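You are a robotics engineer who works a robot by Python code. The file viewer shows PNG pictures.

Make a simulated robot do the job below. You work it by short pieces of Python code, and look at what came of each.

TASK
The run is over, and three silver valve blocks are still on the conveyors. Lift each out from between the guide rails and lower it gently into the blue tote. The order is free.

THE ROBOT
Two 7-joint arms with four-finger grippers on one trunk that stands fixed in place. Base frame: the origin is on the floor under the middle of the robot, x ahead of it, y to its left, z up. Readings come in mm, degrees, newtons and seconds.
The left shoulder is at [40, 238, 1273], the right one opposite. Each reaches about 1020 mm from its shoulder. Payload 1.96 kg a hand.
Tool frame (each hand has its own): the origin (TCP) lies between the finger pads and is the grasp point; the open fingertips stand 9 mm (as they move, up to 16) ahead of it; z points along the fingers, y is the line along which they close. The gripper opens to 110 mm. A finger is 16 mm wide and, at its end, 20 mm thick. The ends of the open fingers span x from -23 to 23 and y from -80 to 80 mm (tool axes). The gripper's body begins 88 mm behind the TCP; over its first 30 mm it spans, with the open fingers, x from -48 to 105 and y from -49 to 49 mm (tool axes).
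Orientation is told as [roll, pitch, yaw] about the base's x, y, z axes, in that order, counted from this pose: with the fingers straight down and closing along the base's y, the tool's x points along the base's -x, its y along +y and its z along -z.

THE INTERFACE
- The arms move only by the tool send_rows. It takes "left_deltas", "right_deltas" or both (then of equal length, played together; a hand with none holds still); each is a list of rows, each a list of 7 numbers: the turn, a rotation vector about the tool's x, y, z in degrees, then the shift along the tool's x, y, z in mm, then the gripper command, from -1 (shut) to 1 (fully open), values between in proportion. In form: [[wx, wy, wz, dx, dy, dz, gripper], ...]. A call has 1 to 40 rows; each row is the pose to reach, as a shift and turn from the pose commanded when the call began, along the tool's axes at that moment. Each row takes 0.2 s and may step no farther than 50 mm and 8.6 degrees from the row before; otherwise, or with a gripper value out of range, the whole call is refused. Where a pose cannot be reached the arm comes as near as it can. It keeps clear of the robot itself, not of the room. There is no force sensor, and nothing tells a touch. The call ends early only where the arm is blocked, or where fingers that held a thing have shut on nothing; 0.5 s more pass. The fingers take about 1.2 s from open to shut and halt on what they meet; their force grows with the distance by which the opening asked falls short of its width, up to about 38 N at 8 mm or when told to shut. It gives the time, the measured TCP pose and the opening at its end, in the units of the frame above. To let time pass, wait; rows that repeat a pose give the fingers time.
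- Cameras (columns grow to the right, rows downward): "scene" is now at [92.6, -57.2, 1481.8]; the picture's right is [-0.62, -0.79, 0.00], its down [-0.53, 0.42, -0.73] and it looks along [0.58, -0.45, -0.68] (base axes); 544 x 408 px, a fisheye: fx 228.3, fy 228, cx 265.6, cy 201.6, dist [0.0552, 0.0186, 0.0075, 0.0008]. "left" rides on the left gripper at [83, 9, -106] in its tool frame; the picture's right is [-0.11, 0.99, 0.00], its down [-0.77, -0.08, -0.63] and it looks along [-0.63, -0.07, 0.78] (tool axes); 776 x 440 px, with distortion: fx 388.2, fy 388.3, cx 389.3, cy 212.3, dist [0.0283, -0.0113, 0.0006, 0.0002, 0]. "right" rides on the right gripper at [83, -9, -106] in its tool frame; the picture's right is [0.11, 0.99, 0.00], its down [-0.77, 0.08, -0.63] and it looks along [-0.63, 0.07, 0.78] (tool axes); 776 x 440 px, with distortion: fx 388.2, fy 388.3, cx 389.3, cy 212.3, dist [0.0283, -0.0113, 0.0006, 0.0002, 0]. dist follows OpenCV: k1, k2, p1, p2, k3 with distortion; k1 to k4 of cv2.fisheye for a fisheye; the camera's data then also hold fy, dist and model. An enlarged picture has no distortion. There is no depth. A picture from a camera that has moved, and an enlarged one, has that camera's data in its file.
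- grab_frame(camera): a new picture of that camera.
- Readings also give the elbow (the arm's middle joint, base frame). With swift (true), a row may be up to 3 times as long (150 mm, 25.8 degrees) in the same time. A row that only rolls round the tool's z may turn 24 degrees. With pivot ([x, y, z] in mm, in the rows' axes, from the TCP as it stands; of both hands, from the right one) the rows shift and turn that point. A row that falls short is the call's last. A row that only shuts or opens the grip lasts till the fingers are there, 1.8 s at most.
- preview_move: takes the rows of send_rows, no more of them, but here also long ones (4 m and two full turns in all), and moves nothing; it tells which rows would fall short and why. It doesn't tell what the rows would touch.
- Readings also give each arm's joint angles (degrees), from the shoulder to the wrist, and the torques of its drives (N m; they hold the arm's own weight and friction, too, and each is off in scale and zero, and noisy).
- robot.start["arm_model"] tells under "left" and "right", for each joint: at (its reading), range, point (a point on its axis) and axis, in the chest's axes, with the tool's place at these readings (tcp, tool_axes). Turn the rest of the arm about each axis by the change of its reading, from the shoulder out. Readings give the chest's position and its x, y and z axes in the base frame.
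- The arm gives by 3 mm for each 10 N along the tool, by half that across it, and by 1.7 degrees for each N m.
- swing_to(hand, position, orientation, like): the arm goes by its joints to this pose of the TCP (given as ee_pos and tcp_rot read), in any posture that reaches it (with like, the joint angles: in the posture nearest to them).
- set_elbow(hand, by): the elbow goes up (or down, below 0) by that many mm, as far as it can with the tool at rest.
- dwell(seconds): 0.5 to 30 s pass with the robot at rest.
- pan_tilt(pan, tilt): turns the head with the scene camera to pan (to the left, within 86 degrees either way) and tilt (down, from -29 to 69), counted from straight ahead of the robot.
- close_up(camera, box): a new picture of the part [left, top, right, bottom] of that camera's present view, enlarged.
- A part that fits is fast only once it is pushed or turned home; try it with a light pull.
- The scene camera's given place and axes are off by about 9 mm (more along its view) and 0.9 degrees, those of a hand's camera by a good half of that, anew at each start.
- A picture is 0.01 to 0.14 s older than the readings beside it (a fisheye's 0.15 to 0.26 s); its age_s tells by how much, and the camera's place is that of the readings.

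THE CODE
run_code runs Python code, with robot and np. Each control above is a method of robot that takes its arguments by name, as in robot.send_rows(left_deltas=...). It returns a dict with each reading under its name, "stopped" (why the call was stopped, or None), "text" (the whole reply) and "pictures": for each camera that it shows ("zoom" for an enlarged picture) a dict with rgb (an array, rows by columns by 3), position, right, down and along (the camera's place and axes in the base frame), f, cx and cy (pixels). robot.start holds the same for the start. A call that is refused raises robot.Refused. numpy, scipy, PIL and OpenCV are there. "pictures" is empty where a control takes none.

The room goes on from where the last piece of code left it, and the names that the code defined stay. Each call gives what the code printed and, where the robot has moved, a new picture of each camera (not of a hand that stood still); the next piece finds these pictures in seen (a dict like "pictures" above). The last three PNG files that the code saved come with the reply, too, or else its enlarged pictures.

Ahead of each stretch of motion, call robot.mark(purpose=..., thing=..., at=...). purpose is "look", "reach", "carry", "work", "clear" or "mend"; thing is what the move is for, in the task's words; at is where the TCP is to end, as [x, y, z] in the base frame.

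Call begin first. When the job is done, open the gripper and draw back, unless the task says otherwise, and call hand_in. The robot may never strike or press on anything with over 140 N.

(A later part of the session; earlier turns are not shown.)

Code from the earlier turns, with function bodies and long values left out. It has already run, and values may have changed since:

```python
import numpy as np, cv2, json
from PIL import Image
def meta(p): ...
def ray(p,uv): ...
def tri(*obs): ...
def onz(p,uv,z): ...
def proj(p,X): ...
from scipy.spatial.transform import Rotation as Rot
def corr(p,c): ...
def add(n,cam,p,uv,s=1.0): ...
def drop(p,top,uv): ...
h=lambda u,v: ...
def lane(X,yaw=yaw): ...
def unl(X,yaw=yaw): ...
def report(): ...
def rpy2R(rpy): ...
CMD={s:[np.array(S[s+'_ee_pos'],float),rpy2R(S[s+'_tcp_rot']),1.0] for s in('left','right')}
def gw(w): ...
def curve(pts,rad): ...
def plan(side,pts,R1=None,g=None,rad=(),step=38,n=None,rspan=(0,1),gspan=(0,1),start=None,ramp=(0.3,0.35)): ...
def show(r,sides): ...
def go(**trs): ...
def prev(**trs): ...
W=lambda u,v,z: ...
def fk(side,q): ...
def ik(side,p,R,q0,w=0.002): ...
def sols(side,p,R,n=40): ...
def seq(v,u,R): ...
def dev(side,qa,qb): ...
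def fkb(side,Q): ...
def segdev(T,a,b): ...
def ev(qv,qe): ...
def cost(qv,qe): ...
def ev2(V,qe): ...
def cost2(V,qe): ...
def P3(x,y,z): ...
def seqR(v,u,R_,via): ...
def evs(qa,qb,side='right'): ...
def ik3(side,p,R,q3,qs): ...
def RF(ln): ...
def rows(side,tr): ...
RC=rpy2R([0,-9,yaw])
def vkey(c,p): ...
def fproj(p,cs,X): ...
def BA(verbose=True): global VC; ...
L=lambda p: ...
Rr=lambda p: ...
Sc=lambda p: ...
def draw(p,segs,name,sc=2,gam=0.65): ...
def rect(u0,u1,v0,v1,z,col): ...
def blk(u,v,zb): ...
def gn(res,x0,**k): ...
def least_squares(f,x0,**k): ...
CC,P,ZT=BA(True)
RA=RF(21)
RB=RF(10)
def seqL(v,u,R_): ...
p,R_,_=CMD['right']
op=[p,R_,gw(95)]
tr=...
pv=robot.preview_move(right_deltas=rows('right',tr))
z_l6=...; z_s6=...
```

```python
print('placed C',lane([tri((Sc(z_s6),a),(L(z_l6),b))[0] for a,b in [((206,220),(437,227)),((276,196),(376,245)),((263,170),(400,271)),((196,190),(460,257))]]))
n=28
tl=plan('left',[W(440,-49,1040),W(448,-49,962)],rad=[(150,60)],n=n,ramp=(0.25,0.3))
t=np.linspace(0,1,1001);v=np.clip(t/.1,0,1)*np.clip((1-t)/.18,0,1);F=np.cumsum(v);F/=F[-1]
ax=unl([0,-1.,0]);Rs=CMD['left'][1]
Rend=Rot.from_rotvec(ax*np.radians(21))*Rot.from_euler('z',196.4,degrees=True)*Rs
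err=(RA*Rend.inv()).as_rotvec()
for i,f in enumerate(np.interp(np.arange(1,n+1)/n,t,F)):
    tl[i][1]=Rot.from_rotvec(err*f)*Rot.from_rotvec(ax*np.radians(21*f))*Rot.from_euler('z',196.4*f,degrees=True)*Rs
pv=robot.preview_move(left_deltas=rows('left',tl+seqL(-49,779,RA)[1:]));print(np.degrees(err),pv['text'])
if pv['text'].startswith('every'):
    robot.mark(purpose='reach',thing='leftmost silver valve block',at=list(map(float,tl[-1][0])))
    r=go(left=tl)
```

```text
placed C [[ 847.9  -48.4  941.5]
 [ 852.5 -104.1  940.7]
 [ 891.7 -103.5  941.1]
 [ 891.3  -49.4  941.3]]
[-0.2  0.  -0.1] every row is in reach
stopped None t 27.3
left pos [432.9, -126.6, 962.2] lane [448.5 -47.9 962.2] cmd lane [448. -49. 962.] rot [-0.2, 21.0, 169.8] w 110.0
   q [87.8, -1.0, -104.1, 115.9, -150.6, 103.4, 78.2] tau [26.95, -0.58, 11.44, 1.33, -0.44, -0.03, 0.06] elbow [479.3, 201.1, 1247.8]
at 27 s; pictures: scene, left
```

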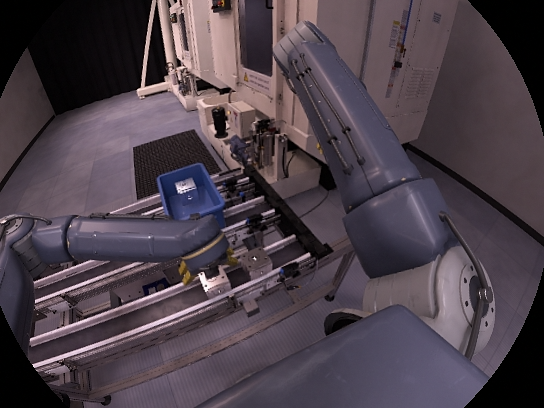

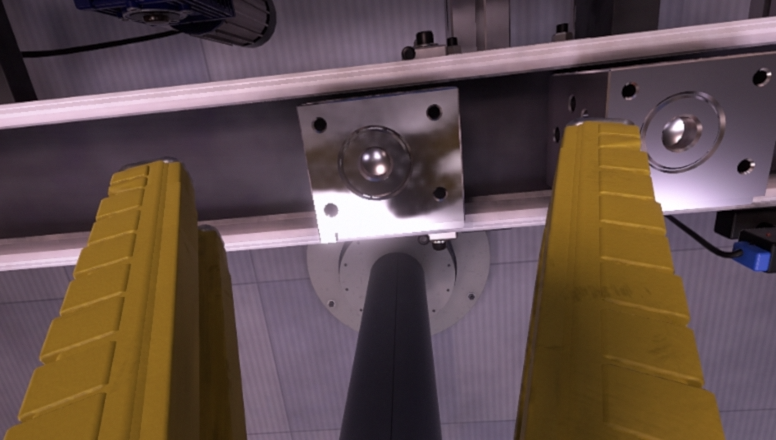

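```python
s4=seen['left']
for k,uv in {'A_fl':(319.5,125),'A_fr':(433.5,112.5),'A_nl':(331,210),'A_nr':(440,194),'B_fl':(629.5,91),'B_fr':(763,77),'B_nr':(746,166)}.items():
    print(k,proj(L(s4),P[k])[0],uv);add(k,'left',s4,uv,1)
for i,(a,b) in enumerate([((206,220),(437,227)),((276,196),(376,245)),((263,170),(400,271)),((196,190),(460,257))]):
    add('pc%d'%i,'scene',z_s6,a);add('pc%d'%i,'left',z_l6,b)
CC,P,ZT=BA(False)
for k in P:
    if k[:2] in ('A_','B_','pc'): print(k,lane(P[k]))
report()
print('A from left',lane([onz(L(s4),uv,ZT) for uv in [(297,106),(458,88),(465,219),(321,243)]]))
```

```text
A_fl [322.2 126.4] (319.5, 125)
A_fr [437.  113.9] (433.5, 112.5)
A_nl [334.1 211.4] (331, 210)
A_nr [442.4 194.7] (440, 194)
B_fl [631.7  91.8] (629.5, 91)
B_fr [762.4  78. ] (763, 77)
B_nr [746.3 166.6] (746, 166)
cost 16.474854215765603 zt 902.256554945597 2.2508215556174203
scene [-0.41, -3.64, -8.61, 0.12, -0.16, 0.36]
left [3.47, -1.16, 3.47, 0.1, 0.22, -0.04]
right [-2.53, 0.02, -0.8, -0.03, -0.05, -0.17]
bad []
A_fl [474.  -20.7 902.2]
A_fr [474.5 -74.6 902.4]
A_nr [435.5 -75.  902.2]
A_nl [431.8 -20.1 902.2]
B_fl [ 475.2 -160.8  902.4]
B_fr [ 475.3 -215.2  902.4]
B_nr [ 436.3 -215.3  902.1]
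B_nl [ 433.2 -159.9  902.2]
pc0 [848.6 -48.2 941.5]
pc1 [ 853.3 -104.   940.7]
pc2 [ 892.6 -103.4  941.1]
pc3 [892.1 -49.3 941.3]
rim z 981.7489242004018 floor z 866.9348472711066  (lane coords below)
near edge [[ 643.  -144.   981.7]
 [ 641.4   -6.7  981.7]]
left edge [[668.6  12.1 981.7]
 [885.   12.2 981.7]]
right edge [[ 663.2 -162.9  981.7]
 [ 886.7 -163.1  981.7]]
far edge [[ 920.  -143.4  981.7]
 [ 919.9   -2.4  981.7]]
floor edges [[ 734.4 -159.1  866.9]
 [ 897.5 -160.7  866.9]
 [ 917.  -140.6  866.9]
 [ 916.   -10.4  866.9]
 [ 915.8   13.5  866.9]
 [ 754.6    7.2  866.9]]
A corners [[420.7 -85.8 902.3]
 [484.  -85.8 902.3]
 [483.5 -11.2 902.3]]
B corners [[ 421.2 -226.   902.3]
 [ 484.6 -226.2  902.3]
 [ 484.3 -151.9  902.3]
 [ 415.7 -151.3  902.3]]
C corners [[ 422.  -362.9  902.3]
 [ 485.3 -363.   902.3]
 [ 483.7 -288.2  902.3]
 [ 415.2 -289.2  902.3]]
B bottom [ 450.6 -235.   832.1] [ 381.5 -222.5  832.1]
{'sens1': array([ 616.7, -237.6,  888.4]), 'sens2': array([ 743.8, -271.6,  902.5]), 'railend': array([ 727.6, -362.1,  856.8])}
A from left [[483.5 -11.7 902.3]
 [484.2 -86.  902.3]
 [421.4 -86.7 902.3]
 [414.6 -12.3 902.3]]
at 27 s; pictures: none, as the robot has not moved
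```

```python
tl=plan('left',[W(449,-49.5,884)],step=25);tl.append([tl[-1][0],tl[-1][1],-1])
robot.mark(purpose='reach',thing='leftmost silver valve block',at=list(map(float,tl[-1][0])))
rA=go(left=tl)
gA=robot.grab_frame(camera='left')['pictures']['left'];Image.fromarray(gA['rgb']).save('gA.png')
if not rA['stopped'] and 70<rA['left_width']<81:
    robot.mark(purpose='carry',thing='silver valve block, into the blue tote',at=list(map(float,W(779,-74,920))))
    r=go(left=plan('left',[W(449,-49.5,950)],step=25))
```

```text
stopped None t 30.0
left pos [433.9, -127.4, 882.7] lane [449.6 -48.5 882.7] cmd lane [449.  -49.5 884. ] rot [-0.2, 21.0, 169.7] w 75.5
   q [84.7, -3.1, -113.8, 111.6, -152.6, 93.3, 85.6] tau [26.77, -1.77, 10.81, 1.88, -0.54, -0.13, 0.09] elbow [477.2, 185.5, 1218.2]
stopped None t 31.3
left pos [433.6, -125.9, 949.9] lane [449.  -47.1 949.9] cmd lane [449.  -49.5 950. ] rot [-0.2, 21.0, 169.7] w 75.5
   q [90.6, -2.2, -108.6, 115.4, -147.2, 96.7, 83.7] tau [30.77, 0.06, 14.66, 1.17, -1.32, -0.11, 0.13] elbow [483.5, 187.9, 1266.1]
at 31 s; pictures: scene, left, gA.png
```

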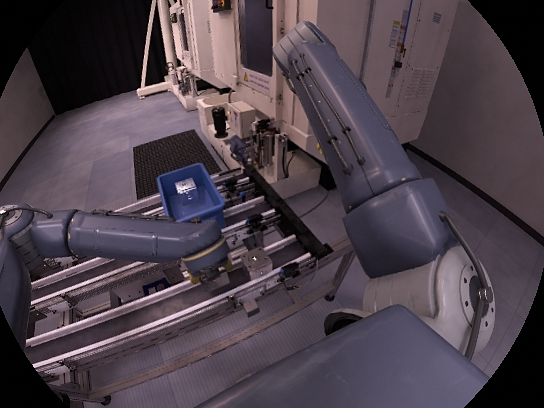

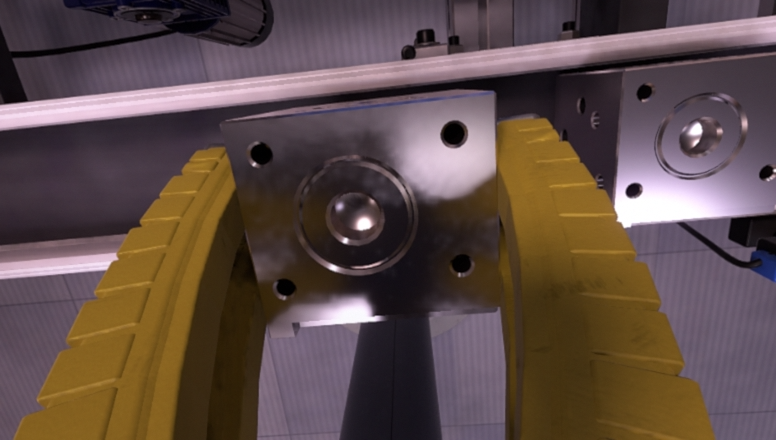

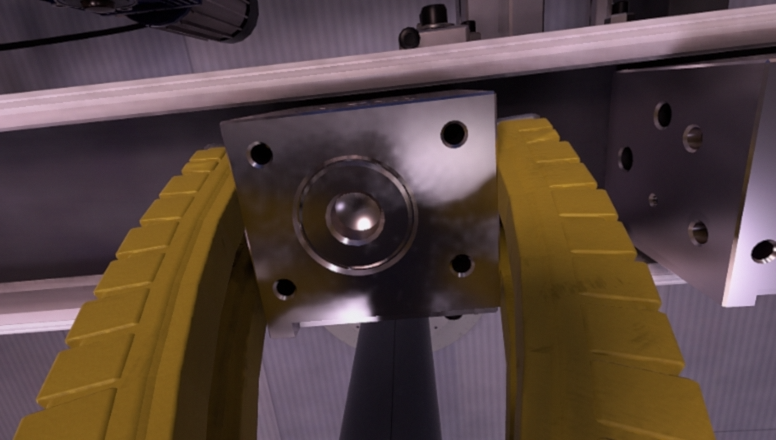

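```python
tl=plan('left',[W(460,-51,1062),W(779,-75,1062),W(779,-75,1010)],rad=[(95,100),(70,45)],step=40)
pv=robot.preview_move(left_deltas=rows('left',tl+[[W(779,-75,915),RA,-1]]));print(len(tl),pv['text'])
if pv['text'].startswith('every'):
    r=go(left=tl)
    z_s7=robot.close_up(camera='scene',box=[145,150,245,250])['pictures']['zoom']
```

```text
15 every row is in reach
stopped None t 34.6
left pos [753.7, -210.6, 1009.5] lane [ 779.1  -73.8 1009.5] cmd lane [ 779.  -75. 1010.] rot [-0.1, 21.0, 169.7] w 75.5
   q [88.8, -19.1, -100.5, 35.6, -121.3, 81.1, 24.8] tau [41.8, -0.72, 8.54, -2.03, -0.93, -1.05, 0.08] elbow [446.7, 60.7, 1254.5]
at 35 s; pictures: scene, left, 127_zoom.png
```

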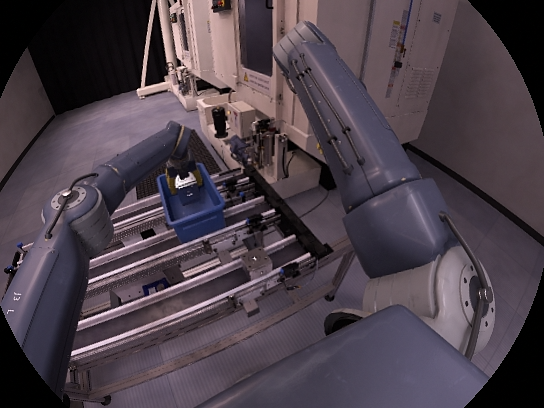

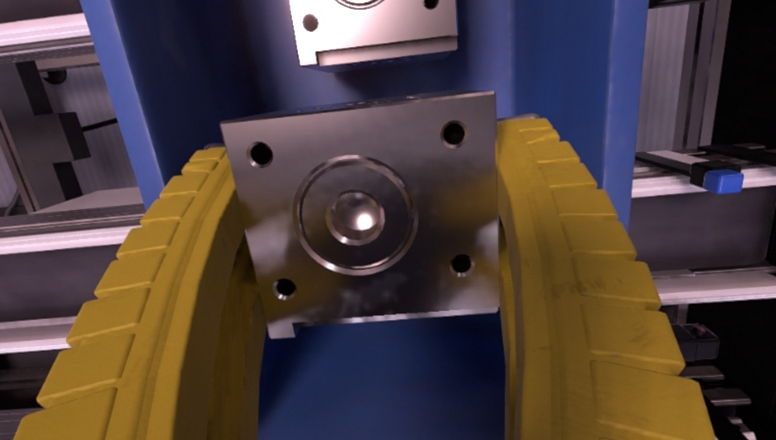

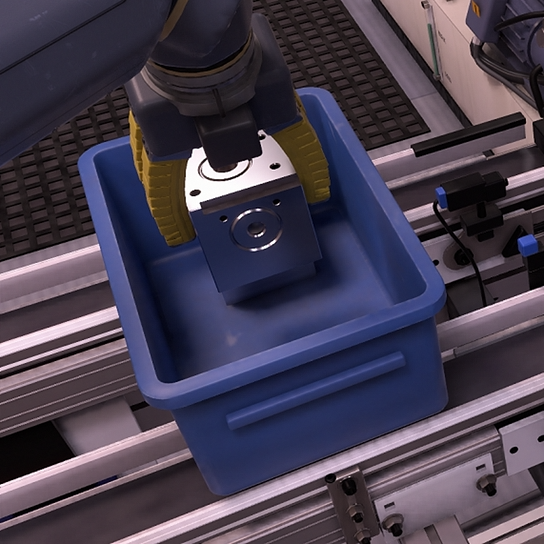

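```python
s5=seen['left']
add('pc0','left',s5,(310,22),1)
CC,P,ZT=BA(False);print([lane(P['pc%d'%i]) for i in range(4)],[P['sp%d'%i][2] for i in range(4)])
a=lane([onz(L(s5),uv,P['pc0'][2]) for uv in [(300.5,65),(457,36)]]);b=lane([onz(L(s5),uv,ZT+126.8) for uv in [(220,124),(496,93)]])
print('placed near',a,'held far',b)
if a[0,0]-b[:,0].max()>8:
    tl=plan('left',[W(779,-75,918.5)],step=18,ramp=(0.2,0.7))
    robot.mark(purpose='carry',thing='silver valve block, into the blue tote',at=list(map(float,tl[-1][0])))
    r=go(left=tl)
    z_s8=robot.close_up(camera='scene',box=[145,150,245,250])['pictures']['zoom']
```

```text
cost 16.95826696830586 zt 902.2532060656172 2.249204656352427
scene [-0.26, -3.58, -8.49, 0.14, -0.21, 0.32]
left [3.5, -1.37, 3.44, 0.08, 0.27, -0.08]
right [-2.35, 0.4, -0.4, -0.05, -0.02, -0.2]
bad []
[array([849.2, -47.4, 941.6]), array([ 853.7, -103.4,  940.9]), array([ 893. , -102.7,  941.2]), array([892.5, -48.6, 941.5])] [np.float64(866.2080576443984), np.float64(867.4076491799545), np.float64(867.106125208979), np.float64(866.9121804501807)]
placed near [[ 831.8  -39.9  941.6]
 [ 836.7 -112.9  941.6]] held far [[ 813.   -36.9 1029.1]
 [ 813.9 -110.6 1029.1]]
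stopped None t 36.6
left pos [754.4, -212.9, 920.9] lane [780.2 -75.9 920.9] cmd lane [779.  -75.  918.5] rot [-0.1, 21.0, 169.7] w 75.5
   q [80.4, -22.8, -101.8, 25.9, -122.1, 74.0, 23.3] tau [33.51, -3.48, 5.19, -1.3, -0.39, -0.7, -0.07] elbow [429.9, 36.1, 1201.9]
at 37 s; pictures: scene, left, 130_zoom.png
```

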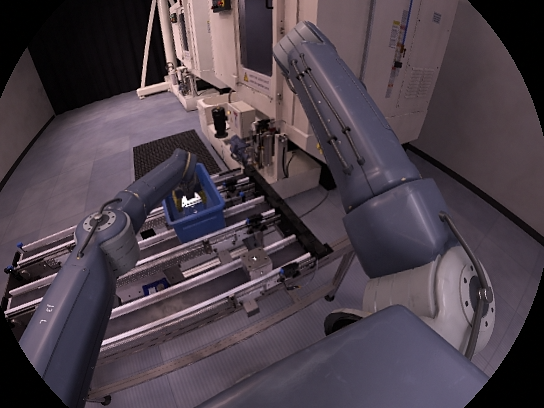

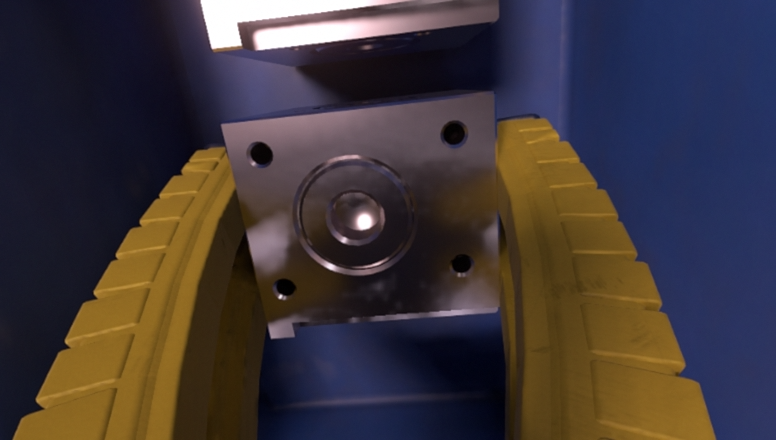

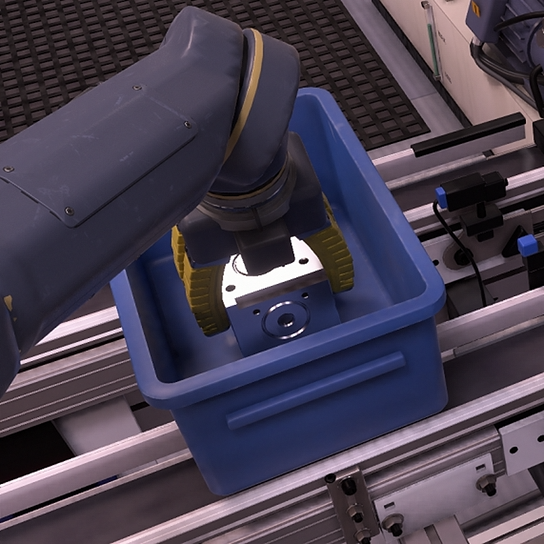

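```python
RB=RF(7)
p,R_,_=CMD['left'];op=[p,R_,gw(95)]
up=[op]+plan('left',[W(776,-75,1010)],start=op,step=32)
tl=plan('left',[W(770,-75,1036),W(455,-186,1036),W(449.5,-189.5,958)],R1=RB,g=1,rad=[(24,60),(90,60)],start=up[-1],step=44,rspan=(.1,.9),gspan=(.3,.6))
pv=robot.preview_move(left_deltas=rows('left',up+tl+seqL(-189,695,RB)[1:]));print(len(tl),pv['text'])
if pv['text'].startswith('every'):
    robot.mark(purpose='clear',thing='silver valve block in the blue tote',at=list(map(float,up[-1][0])))
    r=go(left=up)
    if not r['stopped']:
        robot.mark(purpose='reach',thing='last silver valve block',at=list(map(float,tl[-1][0])))
        r=go(left=tl)
    z_s9=robot.close_up(camera='scene',box=[145,150,245,250])['pictures']['zoom']
```

```text
13 every row is in reach
stopped None t 38.7
left pos [751.2, -211.1, 1009.8] lane [ 776.7  -74.7 1009.8] cmd lane [ 776.  -75. 1010.] rot [-0.1, 21.0, 169.7] w 96.1
   q [89.1, -18.8, -101.2, 36.8, -120.7, 80.9, 25.6] tau [35.1, -1.1, 6.76, -1.85, -0.34, -0.34, 0.09] elbow [445.8, 65.3, 1259.1]
stopped None t 41.7
left pos [408.0, -264.6, 957.9] lane [ 448.4 -188.2  957.9] cmd lane [ 449.5 -189.5  958. ] rot [-0.1, 7.4, 169.8] w 108.5
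   q [88.8, -18.1, -102.6, 89.3, -126.9, 94.4, 70.6] tau [25.98, -0.61, 11.73, 0.18, -0.32, -0.14, 0.14] elbow [449.2, 72.0, 1258.1]
at 42 s; pictures: scene, left, 135_zoom.png
```

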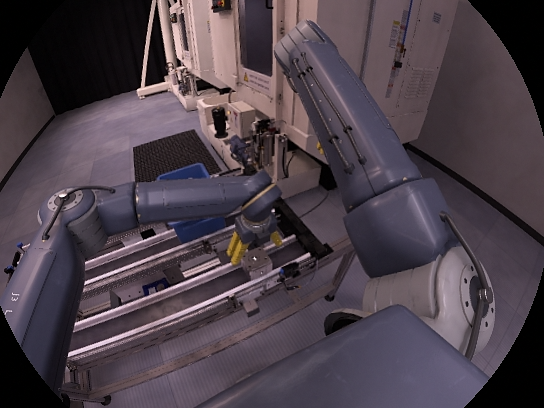

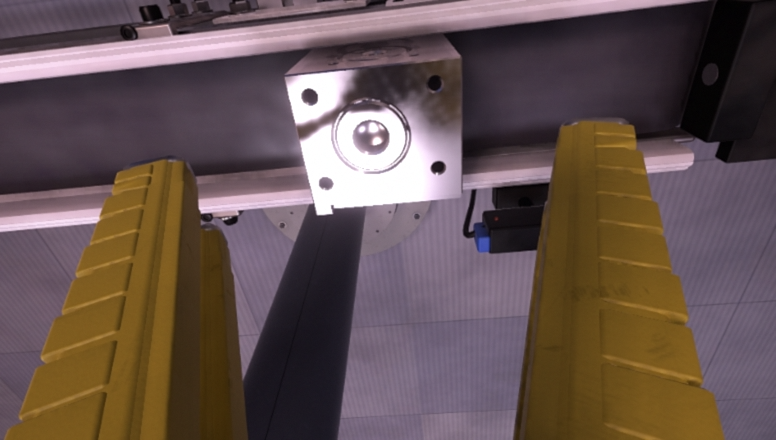

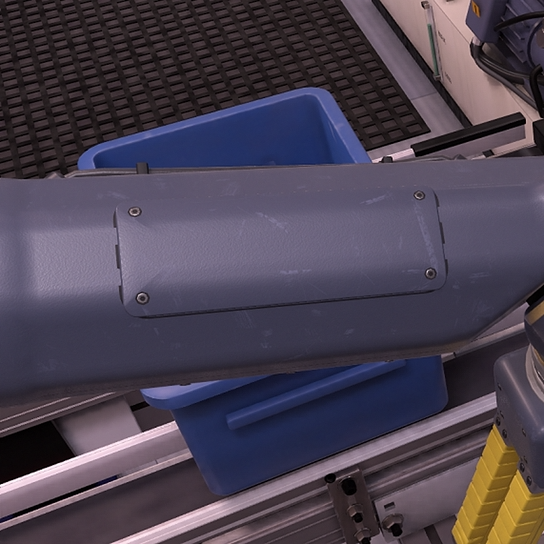

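```python
s6=seen['left']
d=np.mean([lane(onz(L(s6),uv,ZT)-P[k]) for k,uv in {'B_fl':(310,97),'B_fr':(435,83),'B_nl':(326,184),'B_nr':(437.5,168)}.items()],0);print('offset',d)
if np.linalg.norm(d)<4:
    tl=plan('left',[W(450,-189.7,885)],step=25);tl.append([tl[-1][0],tl[-1][1],-1])
    robot.mark(purpose='reach',thing='last silver valve block',at=list(map(float,tl[-1][0])))
    rB=go(left=tl)
    gB=robot.grab_frame(camera='left')['pictures']['left'];Image.fromarray(gB['rgb']).save('gB.png')
    tl=plan('left',[W(450,-189.7,1064),W(695,-75,1064),W(695,-75,1025)],rad=[(100,90),(45,30)],step=38)
    print(np.array([lane(t[0]) for t in tl]))
    pv=robot.preview_move(left_deltas=rows('left',tl+[[W(695,-75,917),RB,-1]]));print(len(tl),pv['text'])
    if not rB['stopped'] and 70<rB['left_width']<81 and pv['text'].startswith('every'):
        robot.mark(purpose='carry',thing='last silver valve block, into the blue tote',at=list(map(float,W(695,-75,920))))
        r=go(left=tl)
        z_s10=robot.close_up(camera='scene',box=[145,150,245,250])['pictures']['zoom'];Image.fromarray(z_s10['rgb']).save('s10.png')
```

```text
offset [ 0.2  1.6 -0. ]
stopped None t 45.0
left pos [409.4, -266.3, 882.4] lane [ 450.1 -189.6  882.4] cmd lane [ 450.  -189.7  885. ] rot [-0.2, 7.1, 169.8] w 75.0
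   q [81.4, -18.8, -107.2, 85.0, -131.1, 90.9, 70.6] tau [28.95, -3.58, 13.31, 1.21, -0.7, 0.0, 0.15] elbow [446.0, 62.9, 1202.2]
[[ 450.  -189.7  888.8]
 [ 450.  -189.7  903.1]
 [ 450.  -189.7  928. ]
 [ 450.  -189.7  961.2]
 [ 452.9 -188.3  998.1]
 [ 465.8 -182.3 1032.6]
 [ 491.9 -170.1 1056. ]
 [ 525.  -154.6 1063.8]
 [ 559.1 -138.6 1064. ]
 [ 593.1 -122.7 1064. ]
 [ 627.  -106.8 1064. ]
 [ 658.8  -91.9 1063.9]
 [ 684.4  -80.  1056.8]
 [ 694.6  -75.2 1039.7]
 [ 695.   -75.  1028. ]
 [ 695.   -75.  1025. ]]
16 every row is in reach
stopped None t 48.5
left pos [672.7, -197.0, 1024.6] lane [ 697.   -74.8 1024.6] cmd lane [ 695.  -75. 1025.] rot [-0.1, 7.0, 169.7] w 75.0
   q [92.4, -14.2, -100.0, 49.5, -115.6, 95.0, 25.0] tau [40.38, 1.14, 11.47, -2.03, -0.47, -0.43, 0.13] elbow [460.5, 97.8, 1287.0]
at 49 s; pictures: scene, left, gB.png, s10.png
```

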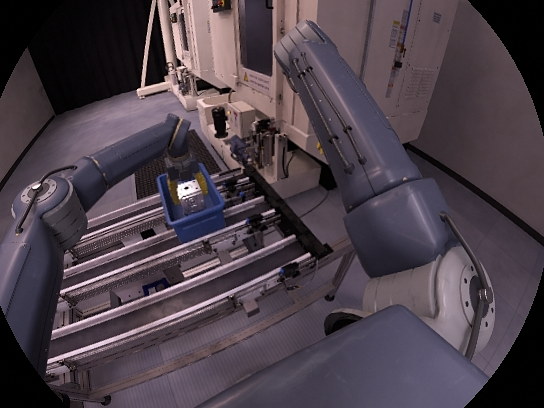

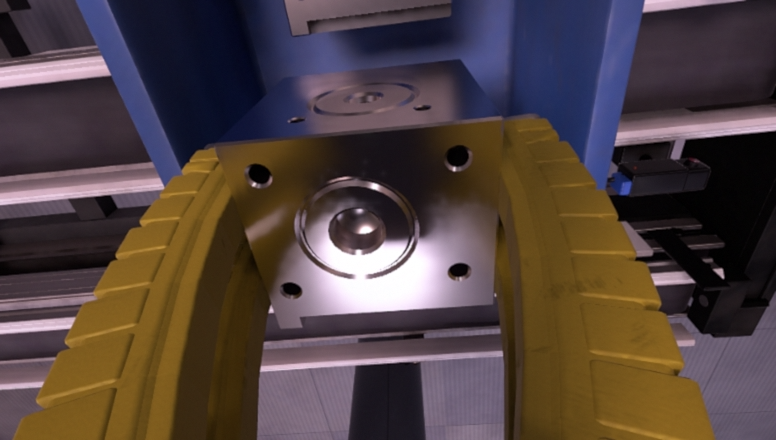

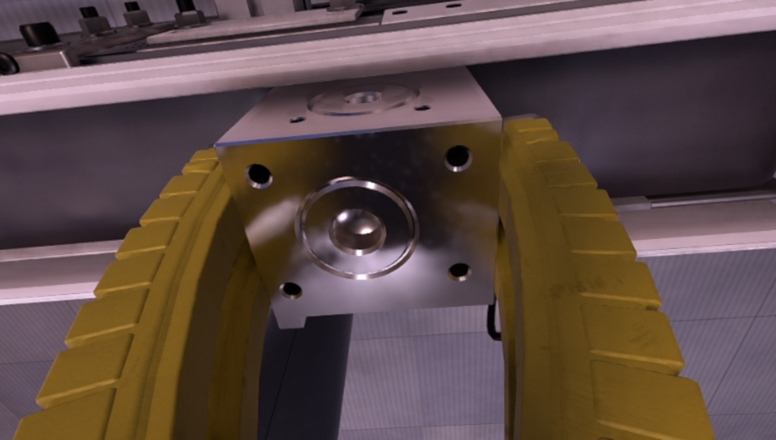

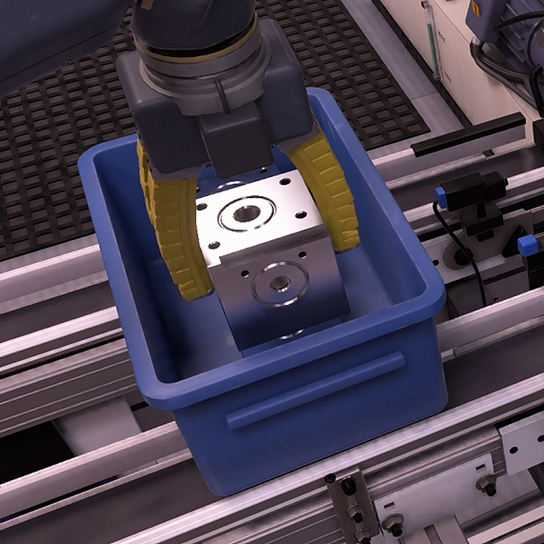

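```python
s7=seen['left']
a=lane(onz(L(s7),(292,36),941));b=lane([onz(L(s7),uv,ZT+142.2) for uv in [(215,146),(503,119),(279,329)]])
print('placed near',a,'held',b)
if a[0]-b[:2,0].max()>8 and b[2,0]>655:
    tl=plan('left',[W(695,-75,919)],step=19,ramp=(0.2,0.7))
    robot.mark(purpose='carry',thing='last silver valve block, into the blue tote',at=list(map(float,tl[-1][0])))
    r=go(left=tl)
    z_s11=robot.close_up(camera='scene',box=[145,150,245,250])['pictures']['zoom']
```

```text
placed near [743.8 -36.8 941. ] held [[ 732.   -37.4 1044.5]
 [ 731.8 -109.9 1044.5]
 [ 664.1  -36.5 1044.5]]
stopped None t 50.5
left pos [672.4, -196.4, 921.6] lane [696.6 -74.2 921.6] cmd lane [695. -75. 919.] rot [-0.3, 7.0, 169.6] w 75.0
   q [83.6, -15.9, -102.8, 45.0, -118.0, 87.7, 26.6] tau [34.3, -3.79, 9.02, -0.78, -0.02, -0.49, 0.03] elbow [450.3, 87.4, 1219.4]
at 51 s; pictures: scene, left, 144_zoom.png
```

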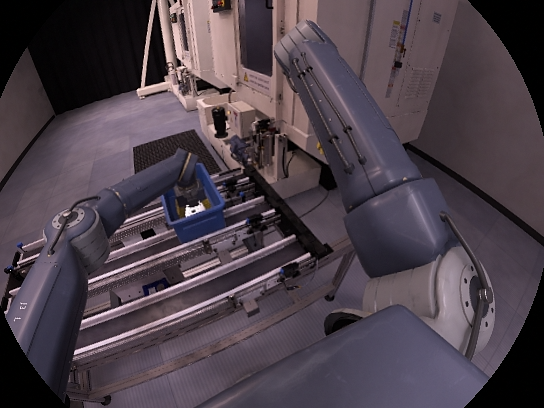

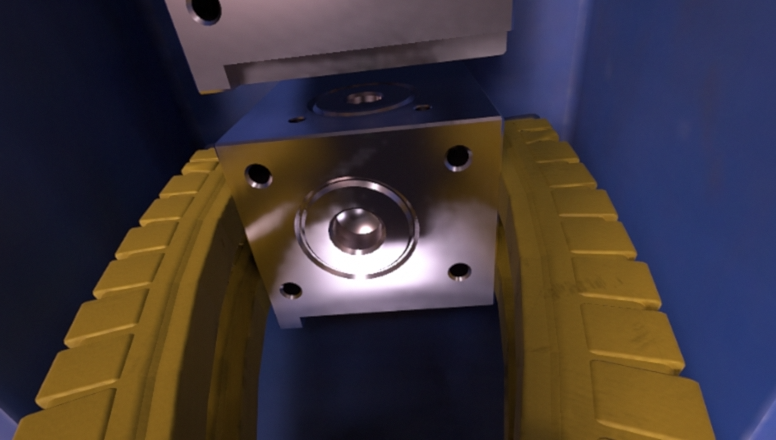

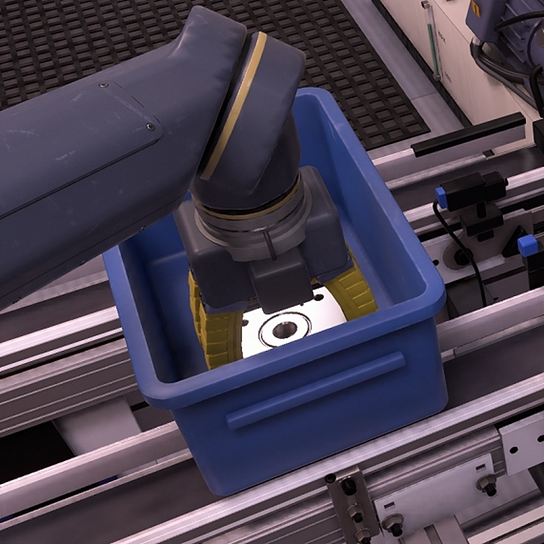

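```python
p,R_,_=CMD['left'];op=[p,R_,gw(95)]
tl=[op]+plan('left',[W(695,-75,1075),W(620,50,1140)],g=1,rad=[(65,60)],start=op,step=40,gspan=(.4,.8))
pv=robot.preview_move(left_deltas=rows('left',tl));print(len(tl),pv['text'])
if pv['text'].startswith('every'):
    robot.mark(purpose='clear',thing='silver valve blocks in the blue tote',at=list(map(float,tl[-1][0])))
    r=go(left=tl)
    z=robot.close_up(camera='scene',box=[145,150,245,250])
    z=robot.close_up(camera='scene',box=[130,140,330,330])
```

```text
12 every row is in reach
stopped None t 54.3
left pos [619.5, -59.4, 1140.4] lane [ 620.2   51.2 1140.4] cmd lane [ 620.   50. 1140.] rot [-0.1, 6.9, 169.6] w 110.3
   q [104.7, 7.9, -97.8, 83.7, -112.0, 100.1, 33.7] tau [32.37, 1.26, 11.45, -2.44, -0.29, -0.21, 0.13] elbow [467.1, 268.2, 1383.5]
at 54 s; pictures: scene, left, 148_zoom.png, 149_zoom.png
```

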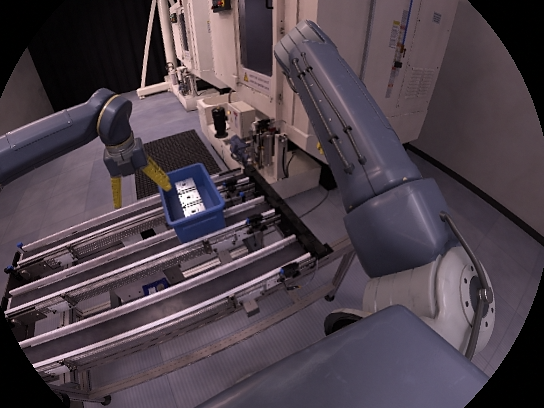

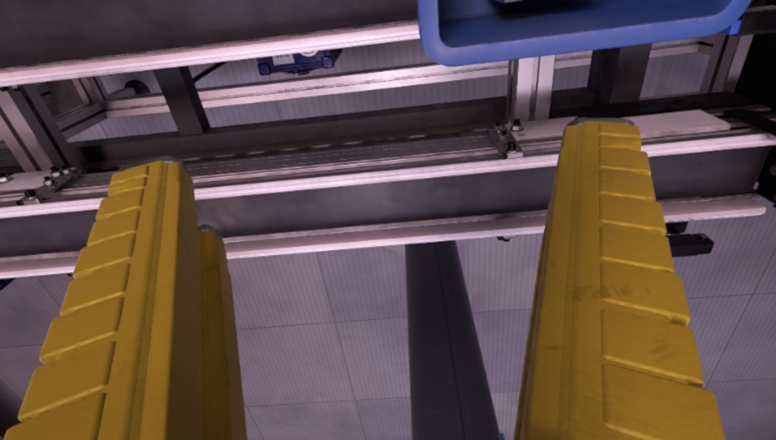

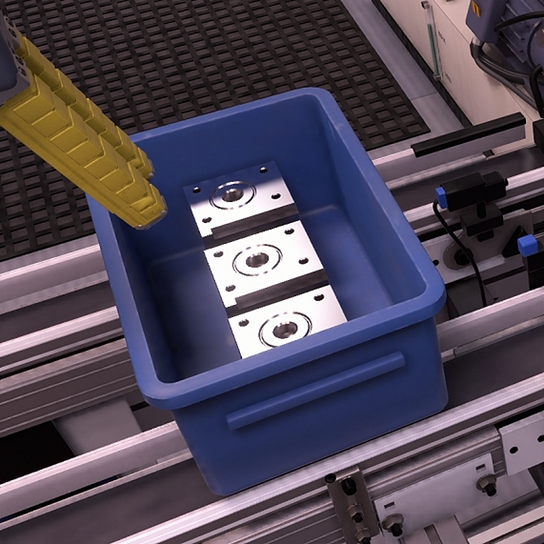

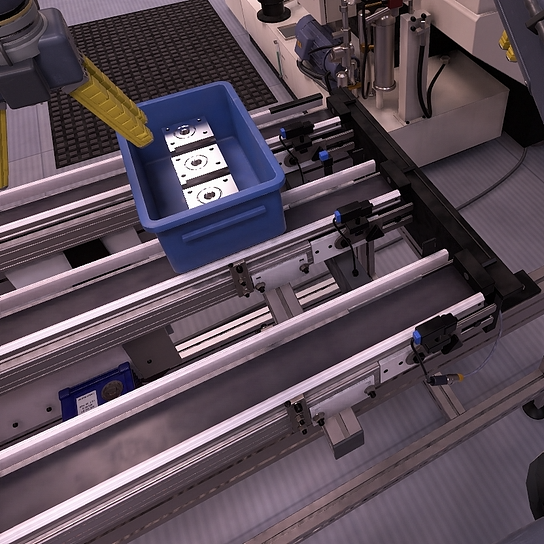

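Request:
hand_in()

```text
Handed in.
```

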